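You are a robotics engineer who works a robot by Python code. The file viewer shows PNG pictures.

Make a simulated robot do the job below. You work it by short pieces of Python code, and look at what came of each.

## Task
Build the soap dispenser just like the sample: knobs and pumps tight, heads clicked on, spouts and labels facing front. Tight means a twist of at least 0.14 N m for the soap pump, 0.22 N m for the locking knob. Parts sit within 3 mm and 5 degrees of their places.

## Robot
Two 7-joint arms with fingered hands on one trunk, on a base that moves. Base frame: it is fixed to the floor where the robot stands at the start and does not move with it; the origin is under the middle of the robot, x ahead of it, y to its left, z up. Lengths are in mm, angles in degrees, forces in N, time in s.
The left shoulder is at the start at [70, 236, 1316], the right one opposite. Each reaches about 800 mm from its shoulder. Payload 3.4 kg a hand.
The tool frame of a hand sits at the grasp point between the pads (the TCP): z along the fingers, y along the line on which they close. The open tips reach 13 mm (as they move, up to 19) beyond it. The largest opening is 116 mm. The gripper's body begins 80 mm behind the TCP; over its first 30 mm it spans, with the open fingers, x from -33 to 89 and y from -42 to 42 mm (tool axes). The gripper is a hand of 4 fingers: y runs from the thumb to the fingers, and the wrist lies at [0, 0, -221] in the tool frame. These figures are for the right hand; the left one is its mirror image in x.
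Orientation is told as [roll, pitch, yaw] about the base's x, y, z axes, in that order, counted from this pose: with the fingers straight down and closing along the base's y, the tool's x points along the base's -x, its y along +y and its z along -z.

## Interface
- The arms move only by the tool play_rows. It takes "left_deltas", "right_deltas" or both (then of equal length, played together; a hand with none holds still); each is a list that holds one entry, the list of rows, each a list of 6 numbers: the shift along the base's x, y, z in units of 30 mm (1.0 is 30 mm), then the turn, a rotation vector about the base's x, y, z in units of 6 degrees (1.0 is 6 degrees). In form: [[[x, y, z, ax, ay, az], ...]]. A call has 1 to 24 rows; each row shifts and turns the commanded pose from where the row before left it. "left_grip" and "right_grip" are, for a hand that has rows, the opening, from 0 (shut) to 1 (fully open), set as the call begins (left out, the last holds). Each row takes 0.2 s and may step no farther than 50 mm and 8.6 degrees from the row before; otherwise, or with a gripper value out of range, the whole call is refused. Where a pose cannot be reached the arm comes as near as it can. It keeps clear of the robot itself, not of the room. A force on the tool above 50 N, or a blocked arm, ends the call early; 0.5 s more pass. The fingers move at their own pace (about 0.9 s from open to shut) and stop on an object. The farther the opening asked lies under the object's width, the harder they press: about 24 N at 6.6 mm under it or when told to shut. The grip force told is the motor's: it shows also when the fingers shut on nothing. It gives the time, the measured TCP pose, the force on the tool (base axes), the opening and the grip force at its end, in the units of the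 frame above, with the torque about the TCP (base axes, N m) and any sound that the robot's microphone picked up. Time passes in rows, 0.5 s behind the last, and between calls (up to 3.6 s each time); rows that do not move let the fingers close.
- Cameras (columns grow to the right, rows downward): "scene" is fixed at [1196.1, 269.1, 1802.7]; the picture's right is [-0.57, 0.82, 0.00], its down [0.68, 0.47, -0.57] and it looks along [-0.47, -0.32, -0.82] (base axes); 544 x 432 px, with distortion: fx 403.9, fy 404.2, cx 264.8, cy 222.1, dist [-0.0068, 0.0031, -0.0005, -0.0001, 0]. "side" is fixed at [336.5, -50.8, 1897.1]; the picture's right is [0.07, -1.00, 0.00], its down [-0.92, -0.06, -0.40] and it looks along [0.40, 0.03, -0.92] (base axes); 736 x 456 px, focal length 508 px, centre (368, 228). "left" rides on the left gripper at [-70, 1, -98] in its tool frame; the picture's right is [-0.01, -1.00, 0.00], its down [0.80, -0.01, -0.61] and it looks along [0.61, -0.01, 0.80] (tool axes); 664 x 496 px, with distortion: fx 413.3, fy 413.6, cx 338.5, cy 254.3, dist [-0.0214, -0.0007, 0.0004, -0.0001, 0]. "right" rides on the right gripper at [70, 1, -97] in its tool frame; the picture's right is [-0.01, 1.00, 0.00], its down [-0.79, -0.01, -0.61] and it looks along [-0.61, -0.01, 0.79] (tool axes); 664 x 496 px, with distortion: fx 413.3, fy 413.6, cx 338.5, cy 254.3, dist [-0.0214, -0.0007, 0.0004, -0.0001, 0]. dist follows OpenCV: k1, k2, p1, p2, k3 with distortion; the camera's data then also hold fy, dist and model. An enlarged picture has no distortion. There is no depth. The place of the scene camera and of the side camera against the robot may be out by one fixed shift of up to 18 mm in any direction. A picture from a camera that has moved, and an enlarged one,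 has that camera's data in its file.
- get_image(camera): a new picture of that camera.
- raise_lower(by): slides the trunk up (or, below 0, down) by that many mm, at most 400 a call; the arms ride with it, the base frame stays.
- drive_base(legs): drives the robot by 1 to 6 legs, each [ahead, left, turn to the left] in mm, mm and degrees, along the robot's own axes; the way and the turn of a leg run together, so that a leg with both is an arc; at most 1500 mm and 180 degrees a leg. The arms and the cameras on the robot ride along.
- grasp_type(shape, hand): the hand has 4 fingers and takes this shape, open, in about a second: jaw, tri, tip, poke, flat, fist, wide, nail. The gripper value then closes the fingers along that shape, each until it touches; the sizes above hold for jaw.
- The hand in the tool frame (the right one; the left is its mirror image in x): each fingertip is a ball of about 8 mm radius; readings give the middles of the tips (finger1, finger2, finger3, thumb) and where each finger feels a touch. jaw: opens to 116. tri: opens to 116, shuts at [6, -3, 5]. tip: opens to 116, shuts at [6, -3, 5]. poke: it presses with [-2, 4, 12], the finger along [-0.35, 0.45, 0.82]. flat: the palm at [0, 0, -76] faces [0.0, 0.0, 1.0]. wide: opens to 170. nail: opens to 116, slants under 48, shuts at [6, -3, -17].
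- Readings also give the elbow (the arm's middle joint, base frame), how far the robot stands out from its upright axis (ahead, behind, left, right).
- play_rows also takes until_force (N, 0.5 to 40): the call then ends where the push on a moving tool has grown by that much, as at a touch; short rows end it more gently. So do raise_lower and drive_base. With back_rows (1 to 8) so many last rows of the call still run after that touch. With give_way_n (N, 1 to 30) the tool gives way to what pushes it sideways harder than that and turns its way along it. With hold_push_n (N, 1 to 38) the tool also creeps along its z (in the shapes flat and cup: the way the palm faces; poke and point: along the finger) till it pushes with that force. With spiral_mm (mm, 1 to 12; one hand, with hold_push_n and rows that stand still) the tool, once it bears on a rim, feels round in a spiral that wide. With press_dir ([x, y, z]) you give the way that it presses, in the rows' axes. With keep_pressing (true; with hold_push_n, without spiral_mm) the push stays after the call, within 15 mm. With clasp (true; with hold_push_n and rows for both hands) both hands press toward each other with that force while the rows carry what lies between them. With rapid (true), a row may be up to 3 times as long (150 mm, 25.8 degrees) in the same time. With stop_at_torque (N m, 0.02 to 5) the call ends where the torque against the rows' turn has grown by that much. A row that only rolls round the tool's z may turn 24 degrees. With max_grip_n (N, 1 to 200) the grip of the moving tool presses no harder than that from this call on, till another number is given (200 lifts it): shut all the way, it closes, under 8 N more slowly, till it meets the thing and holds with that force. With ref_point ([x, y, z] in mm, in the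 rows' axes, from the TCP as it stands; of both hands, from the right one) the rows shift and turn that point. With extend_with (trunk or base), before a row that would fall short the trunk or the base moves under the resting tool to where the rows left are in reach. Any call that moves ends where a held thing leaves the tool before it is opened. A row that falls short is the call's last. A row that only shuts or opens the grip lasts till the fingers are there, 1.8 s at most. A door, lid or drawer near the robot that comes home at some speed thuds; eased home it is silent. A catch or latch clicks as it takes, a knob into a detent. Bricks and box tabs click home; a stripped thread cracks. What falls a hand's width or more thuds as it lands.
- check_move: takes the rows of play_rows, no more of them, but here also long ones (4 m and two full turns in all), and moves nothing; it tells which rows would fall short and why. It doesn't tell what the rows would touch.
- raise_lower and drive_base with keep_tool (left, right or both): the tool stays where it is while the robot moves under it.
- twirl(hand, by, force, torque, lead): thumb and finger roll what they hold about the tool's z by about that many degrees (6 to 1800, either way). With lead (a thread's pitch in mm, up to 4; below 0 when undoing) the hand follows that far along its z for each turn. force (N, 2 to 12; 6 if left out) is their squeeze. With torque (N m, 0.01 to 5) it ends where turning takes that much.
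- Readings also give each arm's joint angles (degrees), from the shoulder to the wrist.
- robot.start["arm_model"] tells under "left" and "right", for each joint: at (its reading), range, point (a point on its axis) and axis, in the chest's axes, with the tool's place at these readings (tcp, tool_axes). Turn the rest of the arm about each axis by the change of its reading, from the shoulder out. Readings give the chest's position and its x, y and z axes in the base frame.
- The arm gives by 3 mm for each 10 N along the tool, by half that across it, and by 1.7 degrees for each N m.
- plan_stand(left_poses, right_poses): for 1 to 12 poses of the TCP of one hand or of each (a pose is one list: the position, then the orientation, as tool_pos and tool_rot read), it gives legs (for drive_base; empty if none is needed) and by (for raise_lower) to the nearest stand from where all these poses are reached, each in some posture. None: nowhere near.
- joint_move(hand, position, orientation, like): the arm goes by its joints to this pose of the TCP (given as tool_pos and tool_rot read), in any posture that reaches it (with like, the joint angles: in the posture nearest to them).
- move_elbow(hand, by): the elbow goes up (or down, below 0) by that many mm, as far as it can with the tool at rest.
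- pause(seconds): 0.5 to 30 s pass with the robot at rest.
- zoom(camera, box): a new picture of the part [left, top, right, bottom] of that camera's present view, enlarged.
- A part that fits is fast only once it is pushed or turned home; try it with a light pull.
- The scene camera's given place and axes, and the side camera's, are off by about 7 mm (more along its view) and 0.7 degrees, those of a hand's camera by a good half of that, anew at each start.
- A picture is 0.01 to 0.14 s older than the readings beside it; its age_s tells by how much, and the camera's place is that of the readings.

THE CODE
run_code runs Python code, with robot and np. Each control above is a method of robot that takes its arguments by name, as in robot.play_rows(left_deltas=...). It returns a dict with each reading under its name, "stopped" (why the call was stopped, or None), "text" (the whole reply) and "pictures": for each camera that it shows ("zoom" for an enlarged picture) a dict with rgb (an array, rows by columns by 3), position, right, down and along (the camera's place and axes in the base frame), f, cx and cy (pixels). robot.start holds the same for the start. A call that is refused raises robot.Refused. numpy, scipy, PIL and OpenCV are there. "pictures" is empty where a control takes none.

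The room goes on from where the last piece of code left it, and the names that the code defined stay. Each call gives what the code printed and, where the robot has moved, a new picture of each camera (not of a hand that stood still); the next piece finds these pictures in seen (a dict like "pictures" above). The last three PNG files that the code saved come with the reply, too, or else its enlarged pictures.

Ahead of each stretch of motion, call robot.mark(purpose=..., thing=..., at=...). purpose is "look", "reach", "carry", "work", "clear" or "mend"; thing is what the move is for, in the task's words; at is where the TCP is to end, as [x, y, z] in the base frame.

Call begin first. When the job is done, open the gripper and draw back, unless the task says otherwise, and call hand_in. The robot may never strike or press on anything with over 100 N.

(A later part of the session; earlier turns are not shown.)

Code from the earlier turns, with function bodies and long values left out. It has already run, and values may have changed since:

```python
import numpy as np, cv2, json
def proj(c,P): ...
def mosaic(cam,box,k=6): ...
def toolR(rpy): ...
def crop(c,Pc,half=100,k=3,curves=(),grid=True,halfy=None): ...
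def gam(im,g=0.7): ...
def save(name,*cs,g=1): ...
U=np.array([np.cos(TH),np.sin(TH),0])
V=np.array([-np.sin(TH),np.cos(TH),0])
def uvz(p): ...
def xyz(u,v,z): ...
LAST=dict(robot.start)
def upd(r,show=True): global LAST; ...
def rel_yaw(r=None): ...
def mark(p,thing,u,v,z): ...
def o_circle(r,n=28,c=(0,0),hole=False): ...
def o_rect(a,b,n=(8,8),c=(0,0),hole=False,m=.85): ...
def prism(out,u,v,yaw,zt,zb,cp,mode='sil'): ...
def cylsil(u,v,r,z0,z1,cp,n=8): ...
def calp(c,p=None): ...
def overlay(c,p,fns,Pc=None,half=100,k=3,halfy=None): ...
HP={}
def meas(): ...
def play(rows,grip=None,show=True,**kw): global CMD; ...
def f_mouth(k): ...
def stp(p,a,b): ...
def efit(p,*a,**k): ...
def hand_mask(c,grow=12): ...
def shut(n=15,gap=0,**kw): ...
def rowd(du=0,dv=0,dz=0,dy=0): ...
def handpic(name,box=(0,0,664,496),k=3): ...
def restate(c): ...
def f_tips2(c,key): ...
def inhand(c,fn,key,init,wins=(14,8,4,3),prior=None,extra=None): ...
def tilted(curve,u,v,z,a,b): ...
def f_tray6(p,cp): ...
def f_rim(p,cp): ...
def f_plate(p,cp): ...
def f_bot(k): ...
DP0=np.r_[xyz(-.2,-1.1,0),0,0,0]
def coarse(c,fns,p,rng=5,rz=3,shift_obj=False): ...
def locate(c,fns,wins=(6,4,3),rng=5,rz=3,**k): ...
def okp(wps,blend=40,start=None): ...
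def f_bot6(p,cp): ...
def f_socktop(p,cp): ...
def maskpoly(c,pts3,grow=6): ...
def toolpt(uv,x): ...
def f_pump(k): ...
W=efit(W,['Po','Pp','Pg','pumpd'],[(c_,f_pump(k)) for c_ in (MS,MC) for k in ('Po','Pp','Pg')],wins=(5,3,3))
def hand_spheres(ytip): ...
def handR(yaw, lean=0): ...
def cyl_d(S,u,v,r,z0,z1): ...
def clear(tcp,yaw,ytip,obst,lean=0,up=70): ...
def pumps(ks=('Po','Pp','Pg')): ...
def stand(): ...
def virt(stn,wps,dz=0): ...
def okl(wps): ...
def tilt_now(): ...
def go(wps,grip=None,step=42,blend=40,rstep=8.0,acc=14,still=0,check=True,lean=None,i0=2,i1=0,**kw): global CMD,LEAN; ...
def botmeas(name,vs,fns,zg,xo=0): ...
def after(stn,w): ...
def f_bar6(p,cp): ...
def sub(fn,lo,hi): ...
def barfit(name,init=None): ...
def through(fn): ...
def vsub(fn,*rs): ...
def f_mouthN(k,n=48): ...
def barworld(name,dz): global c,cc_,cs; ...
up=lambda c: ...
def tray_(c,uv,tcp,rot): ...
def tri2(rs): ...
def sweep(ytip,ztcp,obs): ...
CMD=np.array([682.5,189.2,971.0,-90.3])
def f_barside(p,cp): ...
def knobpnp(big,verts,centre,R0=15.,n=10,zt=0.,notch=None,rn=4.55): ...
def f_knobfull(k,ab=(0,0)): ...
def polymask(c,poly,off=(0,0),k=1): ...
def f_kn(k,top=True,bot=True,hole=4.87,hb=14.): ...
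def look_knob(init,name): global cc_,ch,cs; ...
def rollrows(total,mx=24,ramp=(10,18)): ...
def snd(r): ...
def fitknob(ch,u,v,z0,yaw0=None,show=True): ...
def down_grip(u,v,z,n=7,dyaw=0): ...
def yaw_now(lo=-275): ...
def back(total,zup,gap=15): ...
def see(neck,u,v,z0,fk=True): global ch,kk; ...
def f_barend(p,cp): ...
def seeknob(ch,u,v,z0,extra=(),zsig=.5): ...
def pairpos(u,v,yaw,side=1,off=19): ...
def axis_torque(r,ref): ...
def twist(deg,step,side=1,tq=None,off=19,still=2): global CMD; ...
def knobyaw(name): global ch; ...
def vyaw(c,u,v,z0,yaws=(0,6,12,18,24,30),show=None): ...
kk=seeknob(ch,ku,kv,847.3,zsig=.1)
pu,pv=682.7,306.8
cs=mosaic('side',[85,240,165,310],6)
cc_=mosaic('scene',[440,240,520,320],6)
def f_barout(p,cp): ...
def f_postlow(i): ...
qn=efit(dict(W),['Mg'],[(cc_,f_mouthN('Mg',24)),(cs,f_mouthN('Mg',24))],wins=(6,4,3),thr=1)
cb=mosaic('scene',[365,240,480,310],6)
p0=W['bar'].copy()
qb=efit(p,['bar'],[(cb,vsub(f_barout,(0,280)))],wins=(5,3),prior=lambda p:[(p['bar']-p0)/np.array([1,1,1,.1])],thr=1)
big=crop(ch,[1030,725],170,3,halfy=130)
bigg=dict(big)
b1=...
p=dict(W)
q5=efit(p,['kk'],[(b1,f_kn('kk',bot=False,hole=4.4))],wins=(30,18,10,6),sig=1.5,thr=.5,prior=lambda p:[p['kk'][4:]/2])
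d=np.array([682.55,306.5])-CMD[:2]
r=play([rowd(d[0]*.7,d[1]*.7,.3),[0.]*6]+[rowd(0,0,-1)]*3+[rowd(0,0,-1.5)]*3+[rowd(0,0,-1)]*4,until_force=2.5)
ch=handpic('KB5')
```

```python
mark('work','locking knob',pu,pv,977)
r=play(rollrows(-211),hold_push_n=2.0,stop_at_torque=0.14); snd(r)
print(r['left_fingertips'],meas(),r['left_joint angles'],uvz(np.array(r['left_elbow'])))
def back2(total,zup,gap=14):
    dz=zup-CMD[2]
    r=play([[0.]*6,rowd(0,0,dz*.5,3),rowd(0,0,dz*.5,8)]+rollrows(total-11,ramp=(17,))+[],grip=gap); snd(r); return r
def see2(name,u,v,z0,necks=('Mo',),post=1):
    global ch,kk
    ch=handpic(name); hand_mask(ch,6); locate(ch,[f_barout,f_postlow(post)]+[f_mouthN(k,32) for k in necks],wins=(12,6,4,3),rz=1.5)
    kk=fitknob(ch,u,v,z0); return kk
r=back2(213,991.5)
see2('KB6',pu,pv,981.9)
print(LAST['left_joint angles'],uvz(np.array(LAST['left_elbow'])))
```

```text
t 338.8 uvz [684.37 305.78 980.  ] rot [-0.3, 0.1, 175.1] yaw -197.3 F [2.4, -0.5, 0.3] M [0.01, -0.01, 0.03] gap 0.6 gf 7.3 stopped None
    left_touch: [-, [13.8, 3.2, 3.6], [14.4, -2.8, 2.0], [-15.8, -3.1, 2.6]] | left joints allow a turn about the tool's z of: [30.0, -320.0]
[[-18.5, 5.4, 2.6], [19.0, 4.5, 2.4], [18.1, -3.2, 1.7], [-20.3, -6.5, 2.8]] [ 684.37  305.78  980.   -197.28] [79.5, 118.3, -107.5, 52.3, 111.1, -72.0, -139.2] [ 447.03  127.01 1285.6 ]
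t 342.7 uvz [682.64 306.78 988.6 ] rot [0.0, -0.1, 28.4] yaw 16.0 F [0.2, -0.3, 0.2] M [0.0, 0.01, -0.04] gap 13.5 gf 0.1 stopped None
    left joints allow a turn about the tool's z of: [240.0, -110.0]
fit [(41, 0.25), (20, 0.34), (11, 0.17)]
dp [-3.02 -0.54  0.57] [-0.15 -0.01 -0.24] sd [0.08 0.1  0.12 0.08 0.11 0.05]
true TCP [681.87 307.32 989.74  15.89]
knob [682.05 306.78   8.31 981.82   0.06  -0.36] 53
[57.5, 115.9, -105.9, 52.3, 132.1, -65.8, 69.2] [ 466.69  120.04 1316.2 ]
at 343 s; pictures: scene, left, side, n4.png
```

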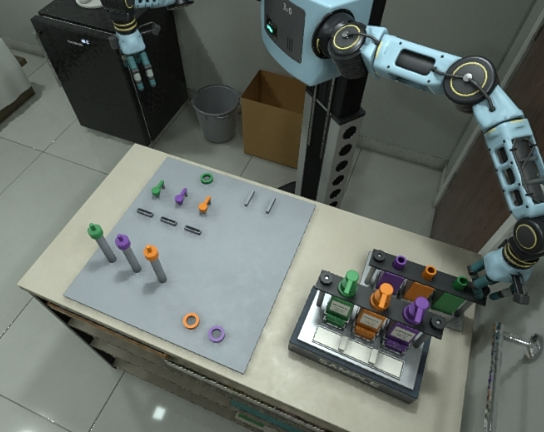

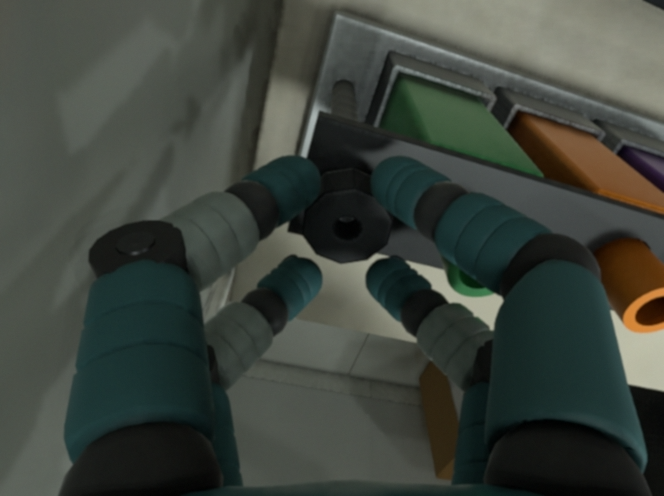

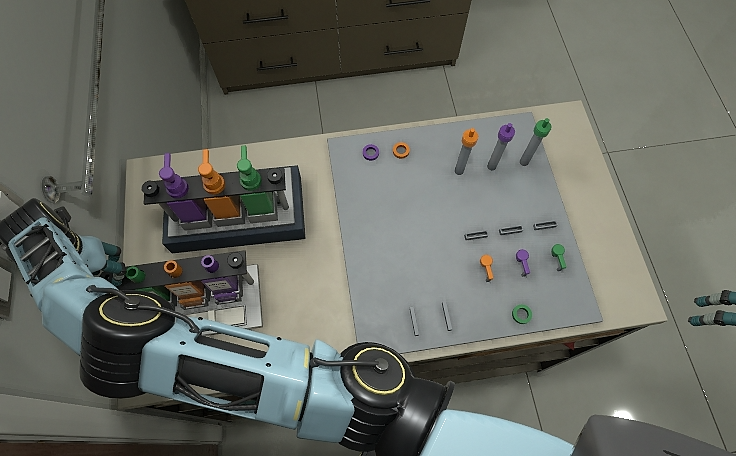

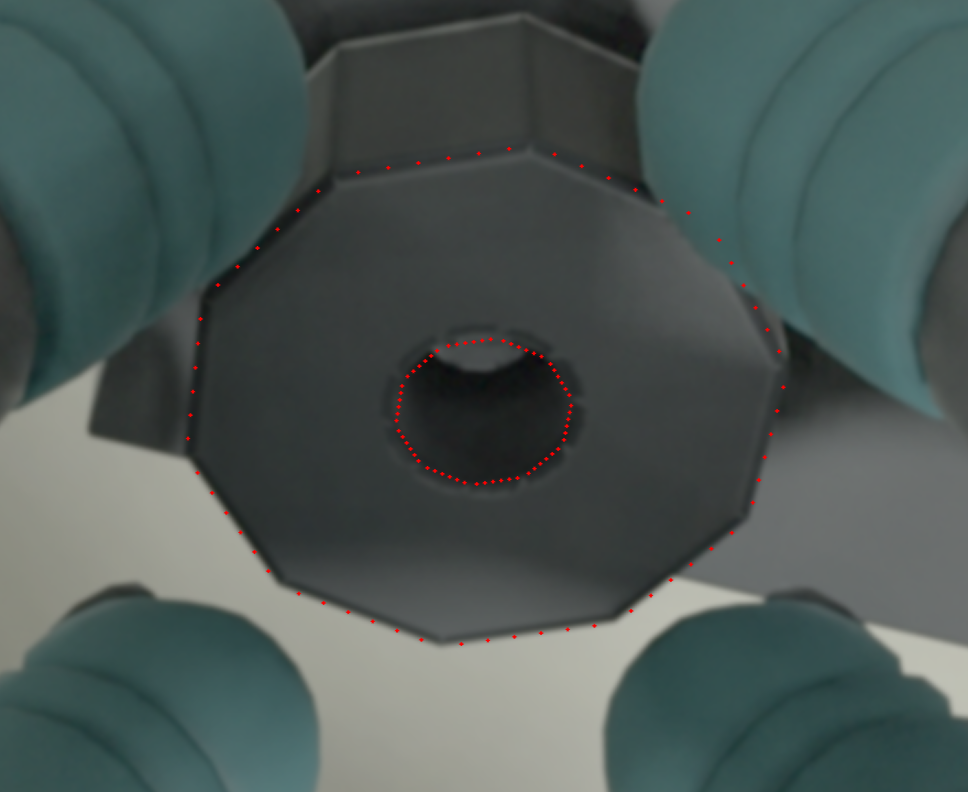

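```python
NK=[6]
def stroke2(n=7,mx=24,bias=(0,0),tot=213):
    global kk
    d=np.array([kk[0]+bias[0],kk[1]+bias[1],kk[3]+.3])-CMD[:3]
    r=play([rowd(d[0]*.7,d[1]*.7,d[2]*.4),rowd(d[0]*.3,d[1]*.3,d[2]*.6)],show=False)
    r=shut(n,show=False); tp=np.array(r['left_fingertips'])
    r=play(rollrows(-tot,mx=mx),hold_push_n=2.0,stop_at_torque=0.14); snd(r); print('    ',r['left_fingertips'])
    return r
def cycle(**k):
    r=stroke2(**k)
    if r['stopped'] or np.linalg.norm(r['left_contact_force'])>9: return False
    z0=kk[3]; r=back2(16-((rel_yaw()+270)%360-270),z0+9)
    NK[0]+=1; see2('KB%d'%NK[0],682.3,pv,z0-.75); return not r['stopped']
for i in range(3):
    if not cycle(): break
print(LAST['left_joint angles'],uvz(np.array(LAST['left_elbow'])))
```

```text
tips [[-19.8, 8.9, 4.9], [19.3, 8.8, 4.8], [19.0, -9.8, 5.2], [-18.7, -6.8, 5.3]]
t 347.3 uvz [683.96 306.69 979.9 ] rot [0.1, 0.2, 175.2] yaw -197.2 F [-0.6, 1.0, 0.1] M [-0.02, 0.02, -0.01] gap 0.4 gf 7.1 stopped None
    left_touch: [[-13.9, 4.6, 3.9], [12.5, 4.8, 3.6], [14.0, -5.8, 3.8], [-15.6, -2.3, 3.8]] | left joints allow a turn about the tool's z of: [30.0, -320.0]
     [[-19.3, 8.2, 4.3], [19.1, 6.8, 4.1], [18.5, -9.1, 4.0], [-19.2, -5.9, 4.4]]
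t 351.1 uvz [683.73 307.97 989.7 ] rot [-0.5, 0.1, 28.5] yaw 16.1 F [0.7, 0.1, 0.9] M [0.01, -0.02, -0.02] gap 14.2 gf 0.1 stopped None
    left joints allow a turn about the tool's z of: [240.0, -110.0]
fit [(43, 0.22), (21, 0.31), (12, 0.2)]
dp [-1.   -1.25  0.13] [-0.16 -0.03 -0.15] sd [0.08 0.1  0.11 0.08 0.11 0.05]
true TCP [682.71 306.13 989.06  16.03]
knob [681.67 306.59   9.91 980.48   0.21  -0.3 ] 58
    tips [[-19.1, 9.5, 5.4], [18.9, 7.1, 4.2], [18.9, -8.9, 4.3], [-19.2, -10.5, 3.9]]
t 356.2 uvz [684.52 306.47 978.4 ] rot [0.6, 0.1, 175.1] yaw -197.3 F [4.4, 0.3, 1.7] M [-0.01, 0.01, 0.04] gap 4.2 gf 7.3 stopped None
    left_touch: [[-13.8, 5.1, 4.3], [14.3, 2.8, 3.9], [14.2, -5.1, 4.3], [-13.9, -5.6, 4.3]] | left joints allow a turn about the tool's z of: [30.0, -320.0]
     [[-18.9, 8.1, 5.2], [18.9, 5.3, 3.5], [19.2, -7.6, 3.2], [-18.8, -8.4, 3.7]]
t 359.8 uvz [681.4  308.59 986.8 ] rot [-0.8, 0.5, 28.7] yaw 16.3 F [-0.2, 0.5, 0.2] M [-0.02, 0.0, 0.04] gap 14.6 gf 0.0 stopped None
    left joints allow a turn about the tool's z of: [240.0, -110.0]
fit [(40, 0.28), (19, 0.81), (7, 1.04)]
dp [ 1.41 -0.35 -1.56] [ 0.04  0.16 -0.26] sd [0.08 0.12 0.16 0.09 0.12 0.05]
true TCP [682.1  306.86 985.14  16.11]
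knob [682.53 306.43  12.36 976.91  -0.15   0.01] 49
    tips [[-18.6, 11.5, 4.7], [18.5, 6.8, 4.4], [19.8, -7.3, 3.6], [-19.5, -10.4, 3.6]]
t 364.5 uvz [684.92 305.97 976.5 ] rot [1.2, -0.2, 175.7] yaw -196.7 F [4.2, 0.6, -0.1] M [0.01, -0.04, 0.05] gap 4.6 gf 6.5 stopped None
    left_touch: [[-13.6, 7.3, 4.2], [14.9, 2.7, 4.2], [14.6, -4.3, 3.5], [-14.0, -5.1, 2.9]] | left joints allow a turn about the tool's z of: [30.0, -320.0]
     [[-18.6, 11.0, 3.6], [19.2, 4.7, 4.2], [19.8, -7.3, 3.6], [-20.1, -8.5, 3.7]]
t 368.3 uvz [682.17 306.47 984.5 ] rot [-0.7, 1.0, 28.6] yaw 16.2 F [0.4, -1.4, 1.0] M [-0.02, -0.03, 0.04] gap 13.5 gf 0.1 stopped None
    left joints allow a turn about the tool's z of: [240.0, -100.0]
fit [(41, 0.25), (23, 0.36), (11, 0.21)]
dp [-0.41 -0.84  1.04] [-0.13  0.04 -0.26] sd [0.07 0.09 0.11 0.08 0.11 0.05]
true TCP [681.51 306.69 985.34  16.  ]
knob [682.45 306.7   12.07 975.66  -0.01   0.01] 36
[74.7, 116.2, -107.8, 49.4, 117.2, -72.4, 71.8] [ 456.72  123.14 1291.1 ]
at 368 s; pictures: scene, left, side, n4.png
```

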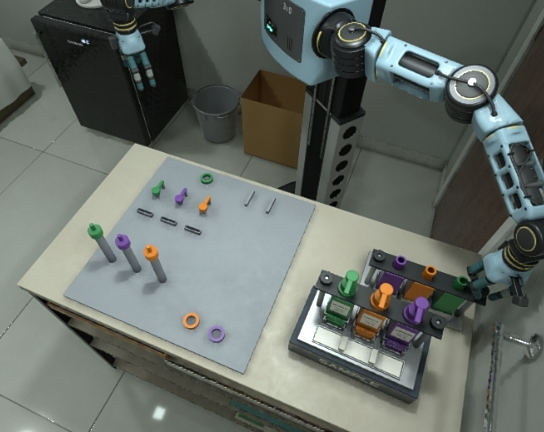

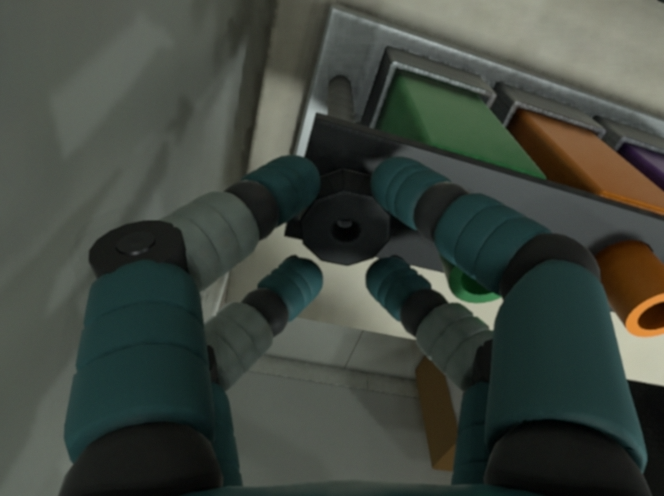

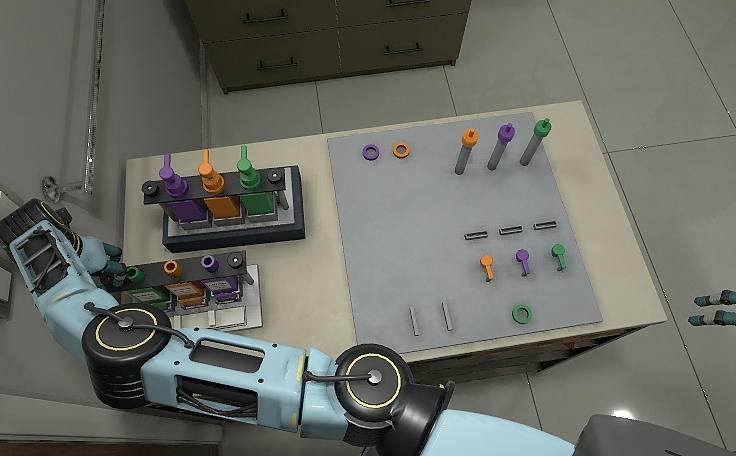

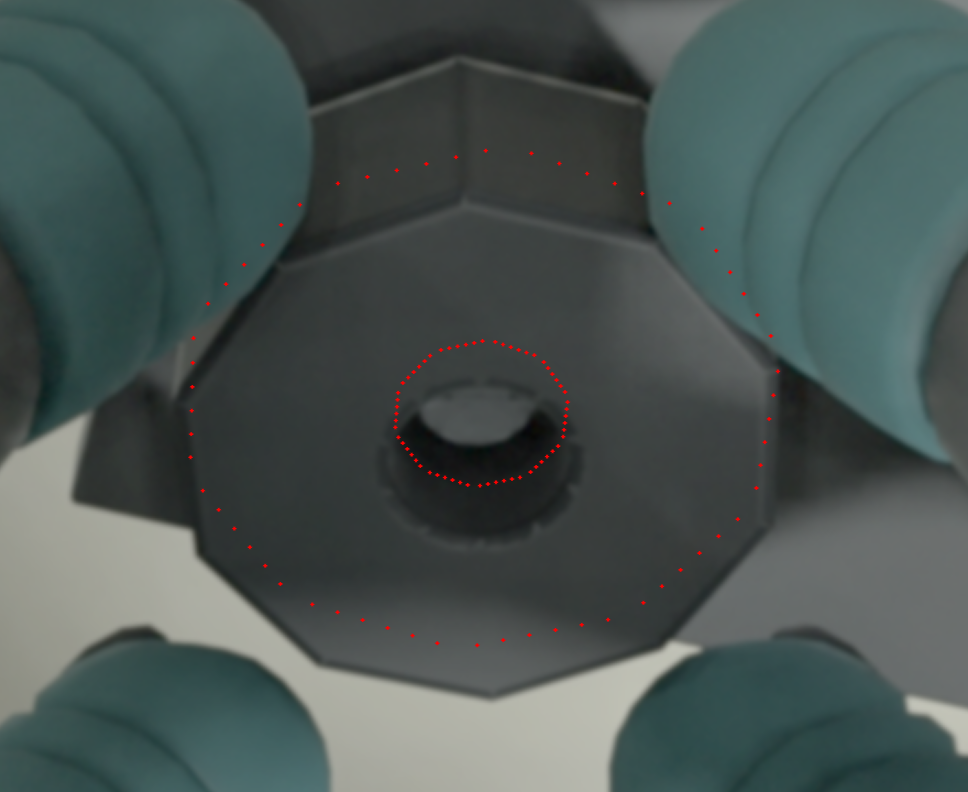

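```python
def rollrows(total,mx=24,ramp=(10,18)):
    s=np.sign(total); T_=abs(total); up=list(ramp); dn=list(ramp[::-1][-1:])
    base=sum(up)+sum(dn)
    if T_<=base: n=max(1,int(np.ceil(T_/ramp[0]))); L=[T_/n]*n
    else:
        n=int(np.ceil((T_-base)/(mx-.2))); L=up+[mx-.2]*n+dn; L=list(np.array(L)*T_/sum(L))
    return [[0.,0.,0.,0.,0.,float(s*x/6)] for x in L]
def levelvec():
    z=toolR(LAST['left_tool_rot'])[:,2]; a=np.cross(z,[0,0,-1.]); return np.degrees(a)
def studdepth(ch,kk):
    c=dict(ch); c['rgb']=cv2.GaussianBlur(gam(ch['rgb'],.5),(0,0),1.0); c.pop('mask',None)
    def fs_(p,cp):
        P,Tn,w=prism(o_circle(3.0,24),kk[0],kk[1],0,kk[3]-p['d'][0],0,cp,'top'); n_=P-xyz(kk[0],kk[1],0); e=xyz(kk[0],kk[1],0)-cp; e[2]=0; n_[:,2]=0
        return P,Tn,w*((n_@e)/np.linalg.norm(e)>1.8)
    best=None
    for d0 in (3,4.5,6,7.5):
        p=dict(W); p['d']=np.array([d0]); q=efit(p,['d'],[(c,fs_)],wins=(5,3),thr=1.2,verbose=False)
        cc=calp(c,q); P3=fs_(q,cc['position']); a=proj(cc,P3[0][P3[2]>0]); g=c['rgb'].mean(2)
        sc=np.mean([g[int(y-4),int(x)]-g[int(y+4),int(x)] for x,y in a])
        if best is None or sc>best[0]: best=(sc,q['d'][0])
    return best[1]
ZT=979.7
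kk=seeknob(ch,pu,pv,ZT,zsig=.05); print('stud depth',studdepth(ch,kk))
c20=HP['KK20']; k20=seeknob(c20,682.7,70.8,977.4,zsig=.05); print('knob 1 stud depth',studdepth(c20,k20))
kk=seeknob(ch,pu,pv,ZT,zsig=.05); print(levelvec())
print(robot.check_move(left_deltas=[rollrows(-213)])['text'][:200])
```

```text
knob [682.7  306.8   20.08 979.7    0.02  -0.01] 62.5 true TCP [683.2  307.25 986.88  16.26] read [682.17 306.47 984.5   16.22]
stud depth 6.781861484782409
knob [682.7   70.8   10.67 977.4   -0.01   0.02] 57.7 true TCP [682.38  69.45 990.48 -57.11] read [682.17 306.47 984.5   16.22]
knob 1 stud depth 4.290182776195825
knob [682.7  306.8   20.08 979.7    0.02  -0.01] 62.5 true TCP [683.2  307.25 986.88  16.26] read [682.17 306.47 984.5   16.22]
[ 1.09 -0.54  0.  ]
every row is in reach
left fingertips at the last pose, as now bent (base frame): [[581.0, 433.0, 979.0], [619.0, 430.0, 980.0], [621.0, 460.0, 980.0], [585.0, 463.0, 979.0]]
at 368 s; pictures: scene, side, n4.png
```

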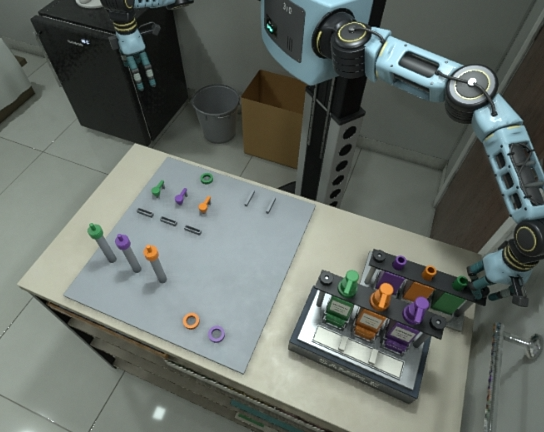

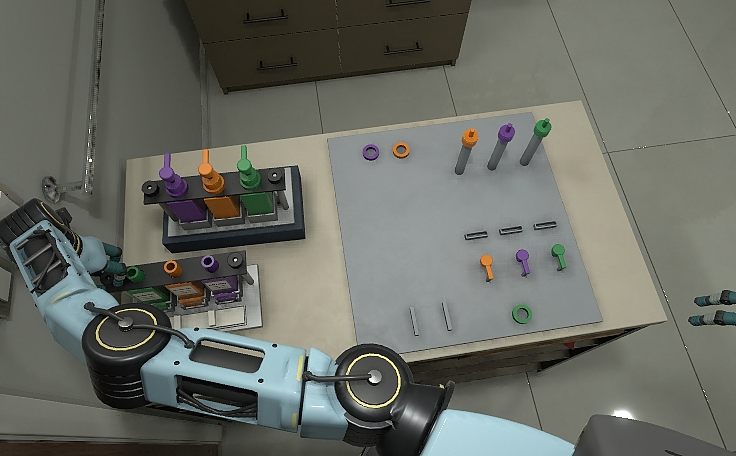

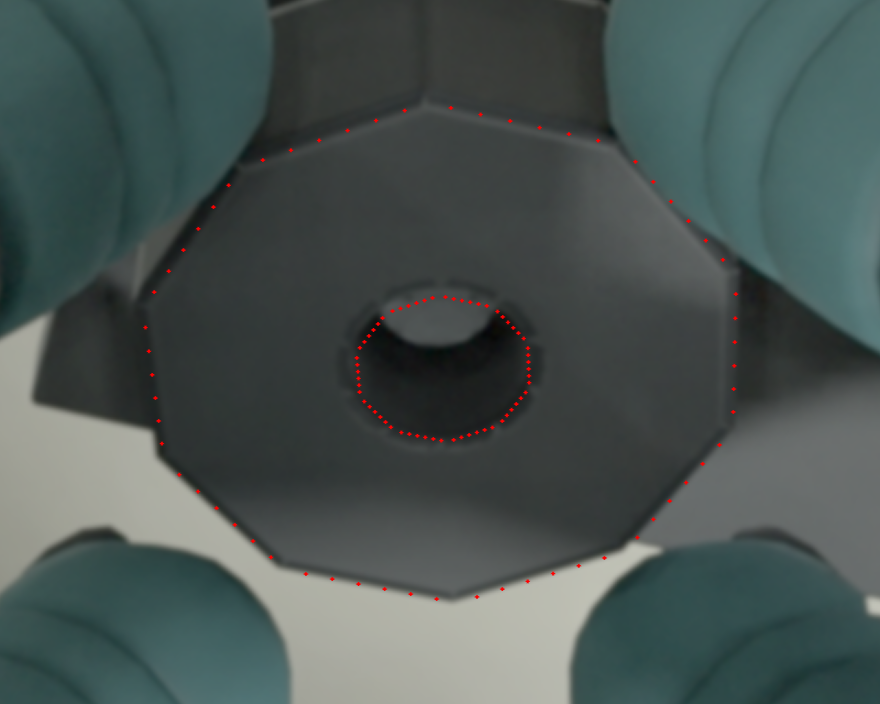

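```python
def stroke3(n=7,mx=24,tot=213,tq=0.12,zoff=.3,bias=(-.3,0)):
    d=np.array([pu+bias[0],pv+bias[1],ZT+zoff])-CMD[:3]; lv=levelvec(); lv=lv if np.linalg.norm(lv)>.45 else lv*0
    r1,r2=rowd(d[0]*.7,d[1]*.7,d[2]*.4),rowd(d[0]*.3,d[1]*.3,d[2]*.6); r1[3:5]=[float(a) for a in lv[:2]/12]; r2[3:5]=r1[3:5]
    r=play([r1,r2],show=False)
    r=shut(n,show=False)
    r=play(rollrows(-tot,mx=mx),hold_push_n=2.0,stop_at_torque=tq); snd(r); print('    ',r['left_fingertips'])
    return r
def cycle3(**k):
    global ZT,ch,kk
    r=stroke3(**k)
    if r['stopped'] or np.linalg.norm(r['left_contact_force'])>9: return False
    ZT-=.74; CMD[2]=meas()[2]+.7
    r=back2(16-((rel_yaw()+270)%360-270),991.5)
    NK[0]+=1; ch=handpic('KB%d'%NK[0]); hand_mask(ch,6); kk=seeknob(ch,pu,pv,ZT,zsig=.05); print('stud depth',studdepth(ch,kk))
    return (not r['stopped']) and np.linalg.norm(CMD[:3]-meas()[:3])<4
for i in range(3):
    if not cycle3(): break
print(LAST['left_joint angles'],uvz(np.array(LAST['left_elbow'])))
```

```text
tips [[-19.4, 12.2, 4.7], [19.1, 7.8, 4.2], [18.8, -8.1, 5.3], [-17.8, -13.1, 6.0]]
t 372.9 uvz [684.71 305.92 975.9 ] rot [-0.4, 0.4, 175.2] yaw -197.2 F [6.9, 1.9, 0.6] M [0.0, -0.02, 0.03] gap 6.0 gf 7.5 stopped None
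    left_touch: [[-14.4, 6.1, 3.7], [14.3, 3.0, 3.9], [14.8, -4.1, 5.1], [-14.2, -6.9, 3.8]] | left joints allow a turn about the tool's z of: [30.0, -320.0]
     [[-18.3, 9.0, 4.0], [19.0, 5.7, 4.1], [18.5, -6.3, 5.1], [-19.3, -10.2, 3.8]]
t 376.5 uvz [682.45 305.9  991.4 ] rot [-0.3, 0.1, 28.6] yaw 16.2 F [-0.2, -0.7, -0.2] M [0.03, 0.0, 0.02] gap 13.8 gf 0.1 stopped None
    left joints allow a turn about the tool's z of: [240.0, -100.0]
knob [682.7  306.8   23.05 978.96  -0.02   0.  ] 66.9 true TCP [680.98 305.55 990.75  16.2 ] read [682.45 305.9  991.4   16.22]
stud depth 5.399950640867093
    tips [[-19.0, 7.8, 5.3], [19.2, 7.1, 3.6], [18.8, -7.5, 4.7], [-19.0, -10.4, 3.8]]
t 381.7 uvz [683.41 305.59 978.3 ] rot [0.0, -0.1, 175.5] yaw -196.9 F [1.3, -3.4, 1.7] M [-0.02, 0.02, 0.07] gap 2.6 gf 7.1 stopped None
    left_touch: [[-14.6, 5.5, 5.7], [13.8, 3.3, 4.3], [14.0, -5.2, 5.1], [-14.1, -6.0, 4.1]] | left joints allow a turn about the tool's z of: [30.0, -310.0]
     [[-19.0, 7.8, 5.3], [19.2, 7.1, 3.6], [18.8, -7.5, 4.7], [-19.1, -9.4, 3.5]]
t 385.8 uvz [685.15 307.46 989.1 ] rot [-0.1, 0.2, 28.6] yaw 16.2 F [-0.8, 0.1, 0.4] M [0.02, 0.05, 0.02] gap 13.3 gf 0.0 stopped None
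    left joints allow a turn about the tool's z of: [240.0, -100.0]
knob [682.7  306.8   27.14 978.22   0.01  -0.02] 71.3 true TCP [685.06 307.9  991.1   16.22] read [685.15 307.46 989.1   16.22]
stud depth 5.176703694677641
    tips [[-19.2, 15.4, 5.1], [18.5, 6.6, 5.4], [18.2, -8.6, 4.8], [-17.3, -16.4, 4.0]]
t 390.5 uvz [685.29 305.79 975.2 ] rot [-0.3, 0.3, 175.3] yaw -197.1 F [6.3, 1.1, 0.3] M [0.0, -0.09, 0.07] gap 7.6 gf 6.5 stopped None
    left_touch: [[-14.4, 6.5, 2.5], [16.9, 0.7, 4.5], -, [-13.2, -8.3, 2.8]] | left joints allow a turn about the tool's z of: [30.0, -310.0]
     [[-19.3, 9.8, 3.6], [19.1, 2.9, 3.7], [18.2, -8.6, 4.8], [-19.0, -11.0, 3.4]]
t 394.1 uvz [681.38 306.13 991.4 ] rot [-0.2, 0.1, 28.5] yaw 16.1 F [0.0, 0.0, -0.2] M [-0.02, -0.02, 0.02] gap 14.3 gf 0.1 stopped None
    left joints allow a turn about the tool's z of: [240.0, -100.0]
knob [682.7  306.8    7.32 977.48  -0.    -0.01] 71.1 true TCP [680.38 305.71 991.14  16.23] read [681.38 306.13 991.4   16.12]
stud depth 4.081167394772409
[83.4, 119.6, -104.8, 52.8, 105.6, -75.9, 75.1] [ 440.62  130.47 1281.4 ]
at 394 s; pictures: scene, left, side, n4.png
```

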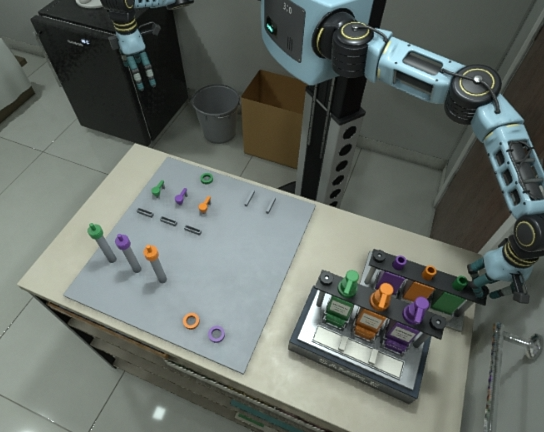

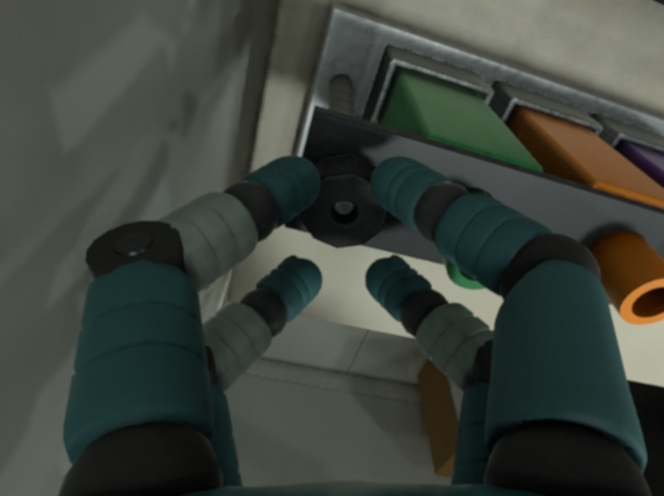

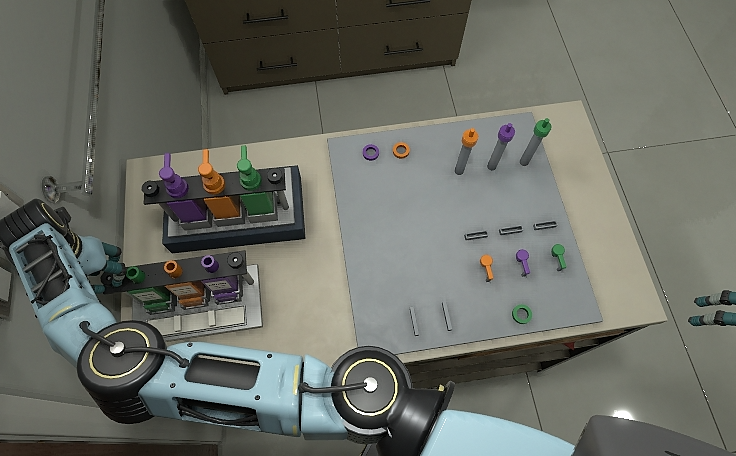

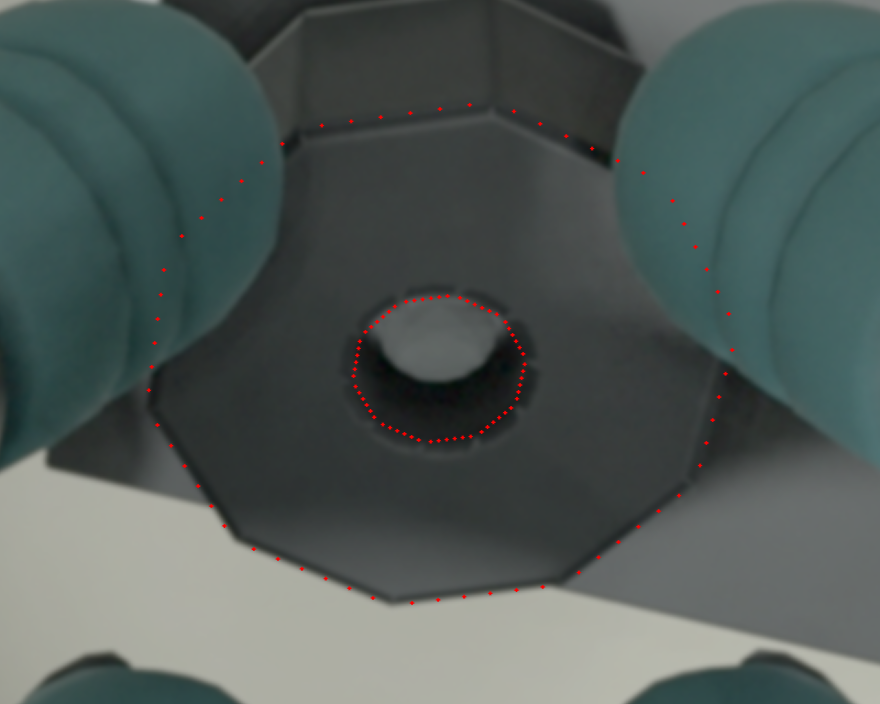

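```python
d=np.array([pu,pv,977.0])-CMD[:3]
r=play([rowd(d[0]*.7,d[1]*.7,d[2]*.4),rowd(d[0]*.3,d[1]*.3,d[2]*.6)])
r=shut(24); print(r.get('left_touch'))
def twist0(deg,step,tq=None,still=1):
    n=int(np.ceil(abs(deg)/step)); y0=rel_yaw(); kw={} if tq is None else dict(stop_at_torque=tq)
    r=play([[0,0,0,0,0,deg/n/6]]*n+[[0.]*6]*still,**kw); snd(r)
    print('    turned %.1f  torque %.3f'%((rel_yaw()-y0+180)%360-180,r['left_wrist_torque'][2]),r['left_fingertips'],r.get('left_touch')); return r
r=twist0(-20,4,tq=.25)
ch=handpic('KB20'); save('n5',vyaw(ch,pu,pv,977.4))
```

```text
t 394.9 uvz [683.78 307.76 977.4 ] rot [-0.2, 0.1, 28.6] yaw 16.2 F [0.3, 0.6, 0.2] M [0.02, 0.02, -0.01] gap 14.3 gf 0.1 stopped None
    left joints allow a turn about the tool's z of: [240.0, -100.0]
t 396.1 uvz [682.38 308.37 977.2 ] rot [-0.2, 0.2, 28.6] yaw 16.2 F [-1.5, -1.4, 0.7] M [-0.01, -0.03, 0.0] gap 1.0 gf 20.3 stopped None
    left_mean force: [0.04, -1.16, 0.08] | left_touch: [-, [13.1, 2.4, 2.8], [13.9, -6.3, 2.7], [-16.8, -1.0, 3.0]] | left joints allow a turn about the tool's z of: [240.0, -100.0]
    tips [[-18.0, 7.4, 4.6], [18.8, 5.1, 1.6], [19.4, -8.7, 3.4], [-20.3, -3.8, 3.1]]
[None, [13.1, 2.4, 2.8], [13.9, -6.3, 2.7], [-16.8, -1.0, 3.0]]
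t 397.6 uvz [682.87 309.19 976.4 ] rot [-0.2, 0.4, 8.9] yaw -3.5 F [-1.3, 4.0, -0.1] M [-0.03, 0.12, 0.12] gap 0.4 gf 24.3 stopped None
    left joints allow a turn about the tool's z of: [220.0, -120.0]
    turned -19.7  torque 0.120 [[-18.0, 7.4, 4.6], [19.0, 2.7, 2.2], [18.3, -2.6, 1.6], [-20.0, -2.3, 3.4]] None
KB20 vertex yaw 35.7 score 7 TCP [684.43 308.2  978.94] hand yaw -3.6
at 398 s; pictures: scene, left, side, n5.png
```

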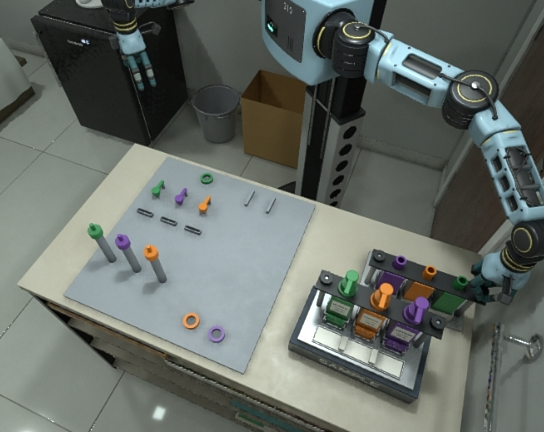

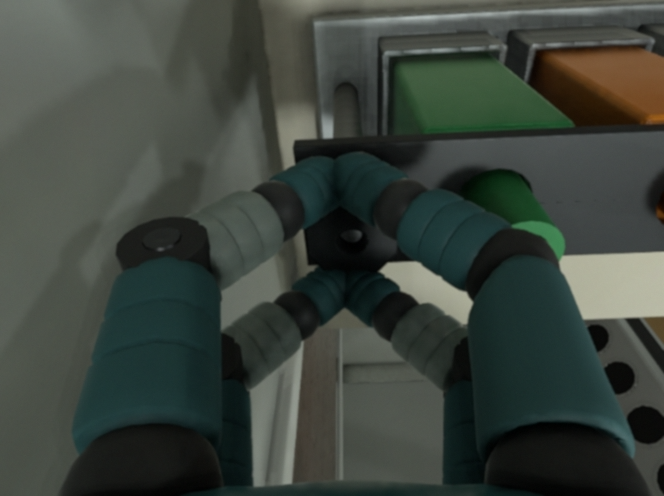

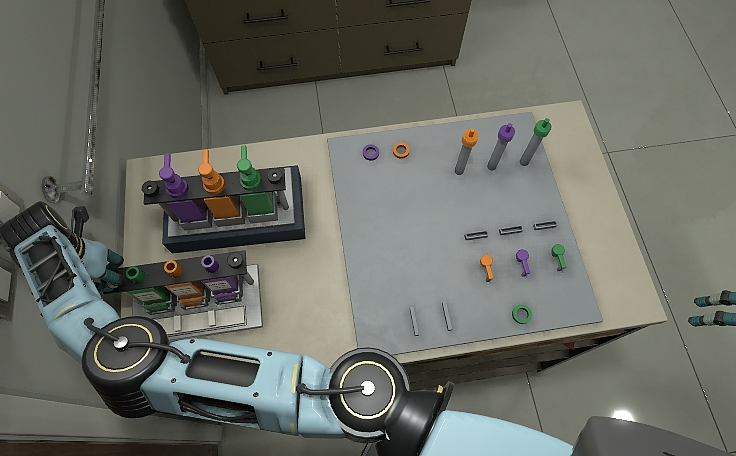

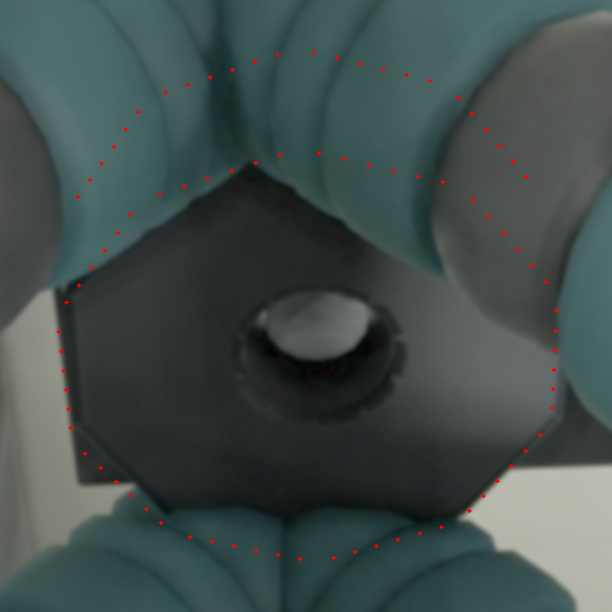

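```python
r=twist0(-15,3,tq=.17)
ch=handpic('KB21'); save('n5',crop(ch,[1030,725],260,1.8,halfy=200),g=.45)
```

```text
t 399.2 uvz [683.33 308.98 976.3 ] rot [-0.6, 0.2, -6.1] yaw -18.5 F [2.9, 4.3, 3.0] M [0.0, 0.1, 0.24] gap 0.4 gf 23.8 stopped None
    left joints allow a turn about the tool's z of: [210.0, -130.0]
    turned -15.0  torque 0.240 [[-18.7, 8.3, 3.7], [19.0, 2.7, 2.2], [18.3, -2.6, 1.6], [-20.3, -2.1, 2.2]] None
at 399 s; pictures: scene, left, side, n5.png
```

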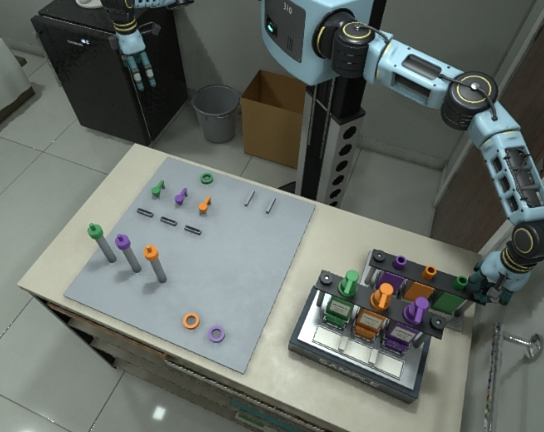

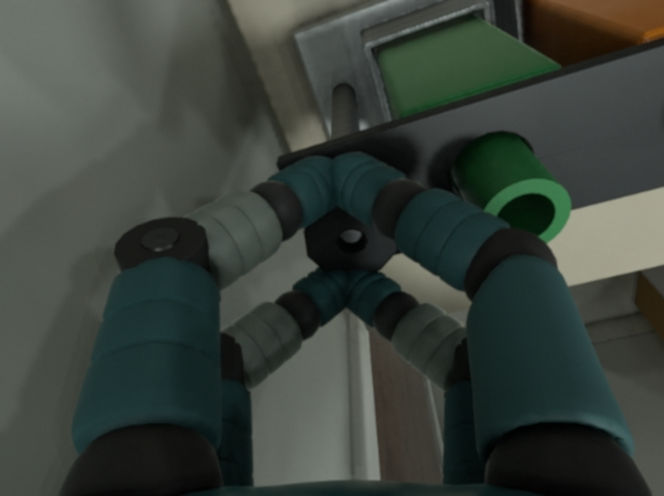

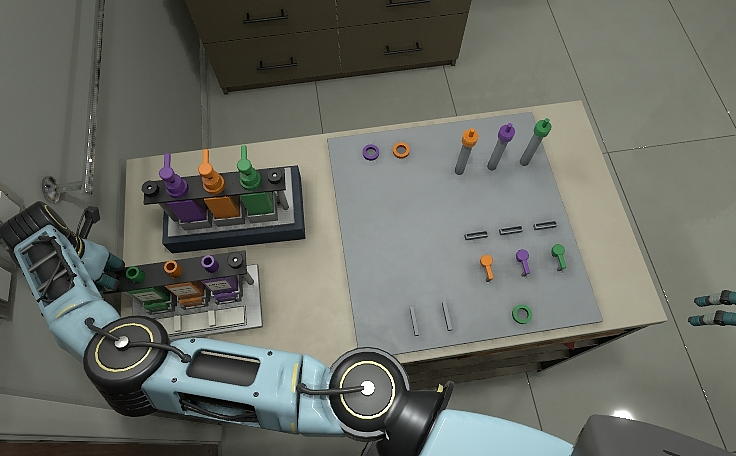

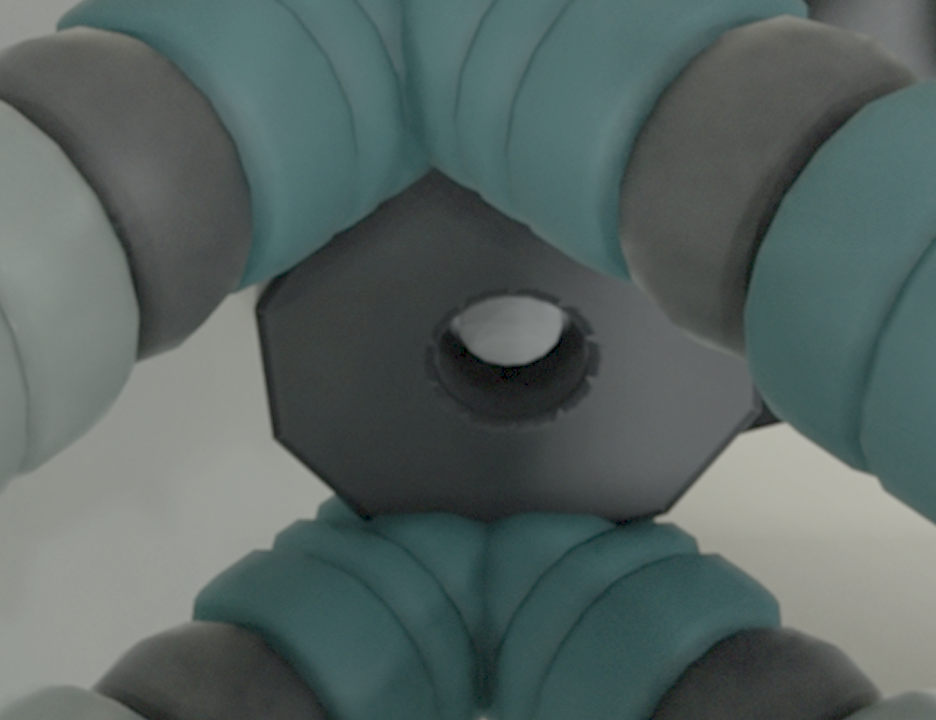

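```python
r=twist0(-7,2.4)
ch=handpic('KB22'); save('n5',crop(HP['KB21'],[1030,725],260,1.6,halfy=200),crop(ch,[1030,725],260,1.6,halfy=200),g=.45)
r=upd(robot.pause(seconds=.5),False); print(r['left_wrist_torque'],r['left_mean force'])
```

```text
t 400.2 uvz [683.85 309.48 977.  ] rot [-0.3, 0.4, -12.9] yaw -25.3 F [1.8, 3.4, 2.6] M [-0.06, 0.1, 0.27] gap 0.4 gf 24.1 stopped None
    left joints allow a turn about the tool's z of: [200.0, -140.0]
    turned -6.8  torque 0.270 [[-18.7, 8.3, 3.7], [19.0, 2.6, 1.4], [18.3, -2.6, 1.6], [-20.8, -1.0, 2.2]] None
[-0.04, 0.08, 0.25] [1.71, 3.11, 3.08]
at 401 s; pictures: scene, left, side, n5.png
```

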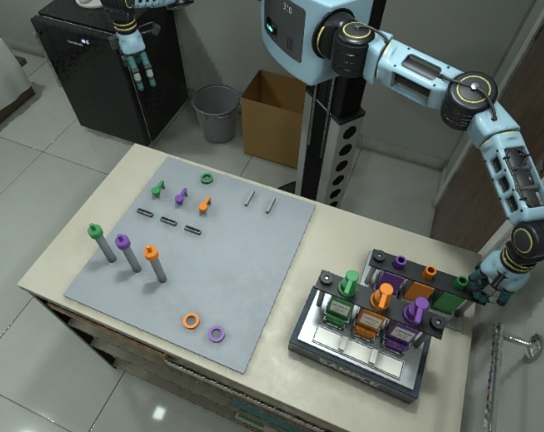

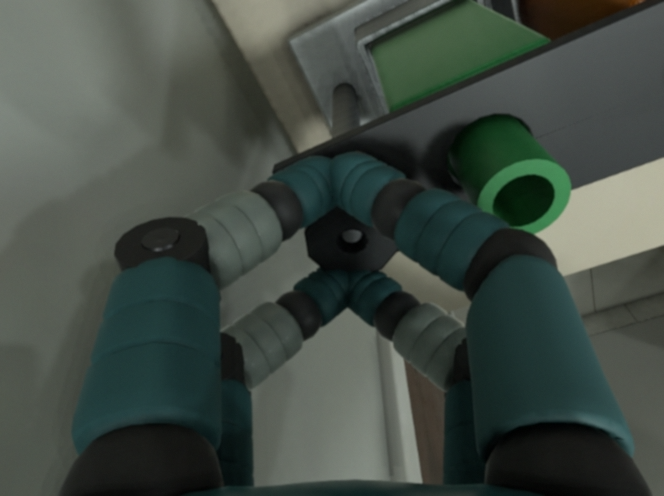

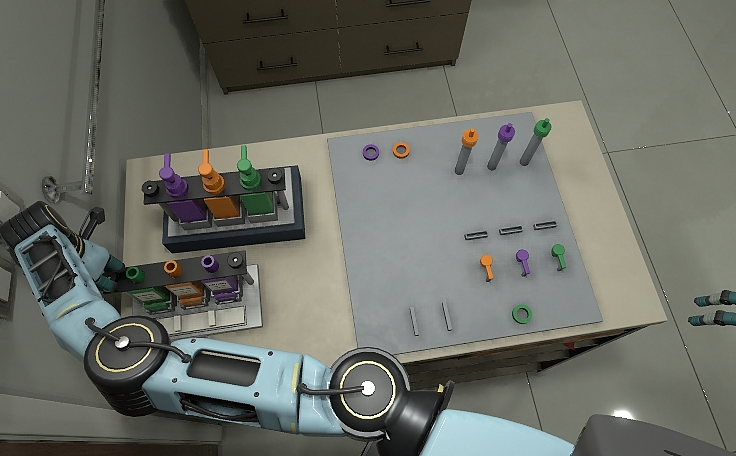

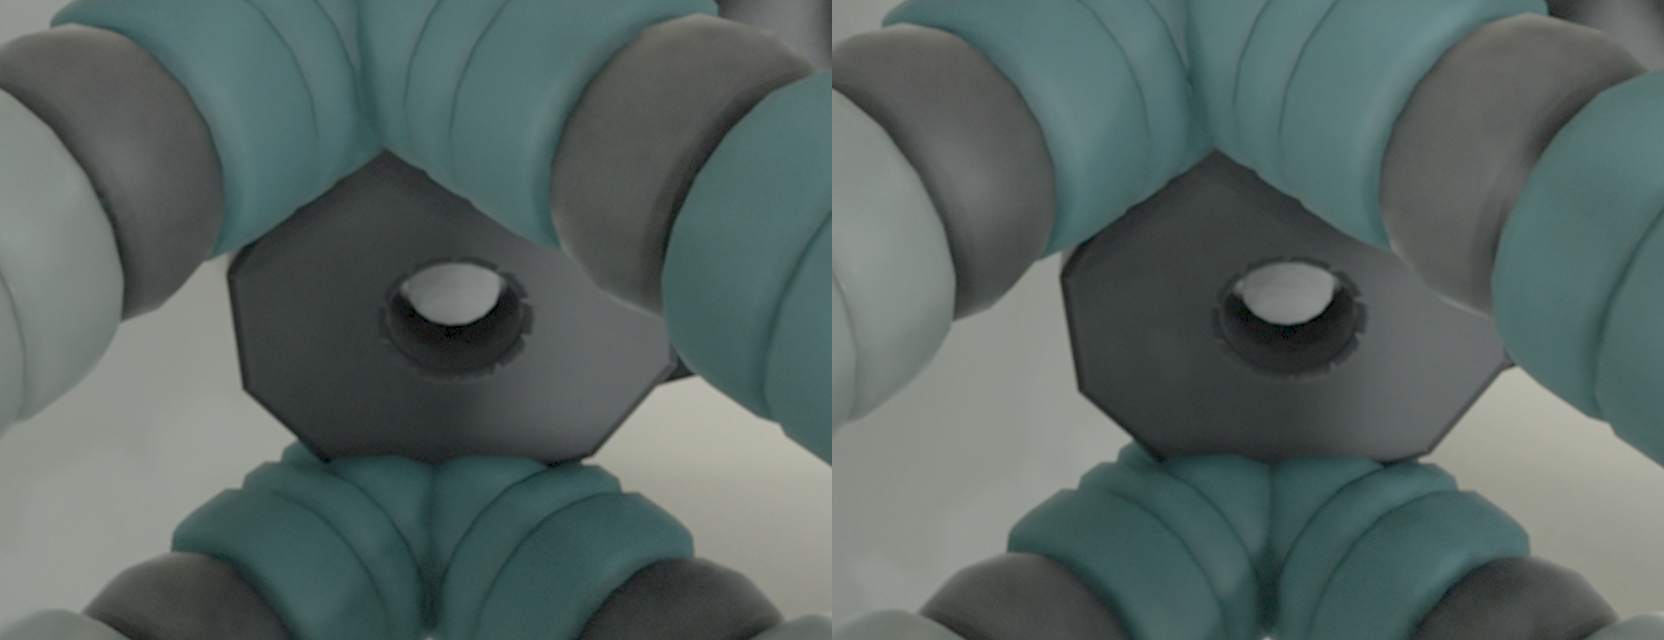

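```python
r=twist0(-7,2.4)
ch=handpic('KB23'); save('n5',crop(HP['KB22'],[1030,725],260,1.6,halfy=200),crop(ch,[1030,725],260,1.6,halfy=200),g=.45)
```

```text
t 401.7 uvz [684.12 309.32 977.1 ] rot [-0.4, 0.4, -19.6] yaw -32.0 F [0.5, 4.3, 0.6] M [-0.01, 0.07, 0.34] gap 0.4 gf 24.3 stopped None
    left joints allow a turn about the tool's z of: [190.0, -150.0]
    turned -6.7  torque 0.340 [[-18.7, 8.3, 3.7], [19.0, 2.6, 1.4], [19.1, -4.4, 1.8], [-20.8, -1.0, 2.2]] None
at 402 s; pictures: scene, left, side, n5.png
```

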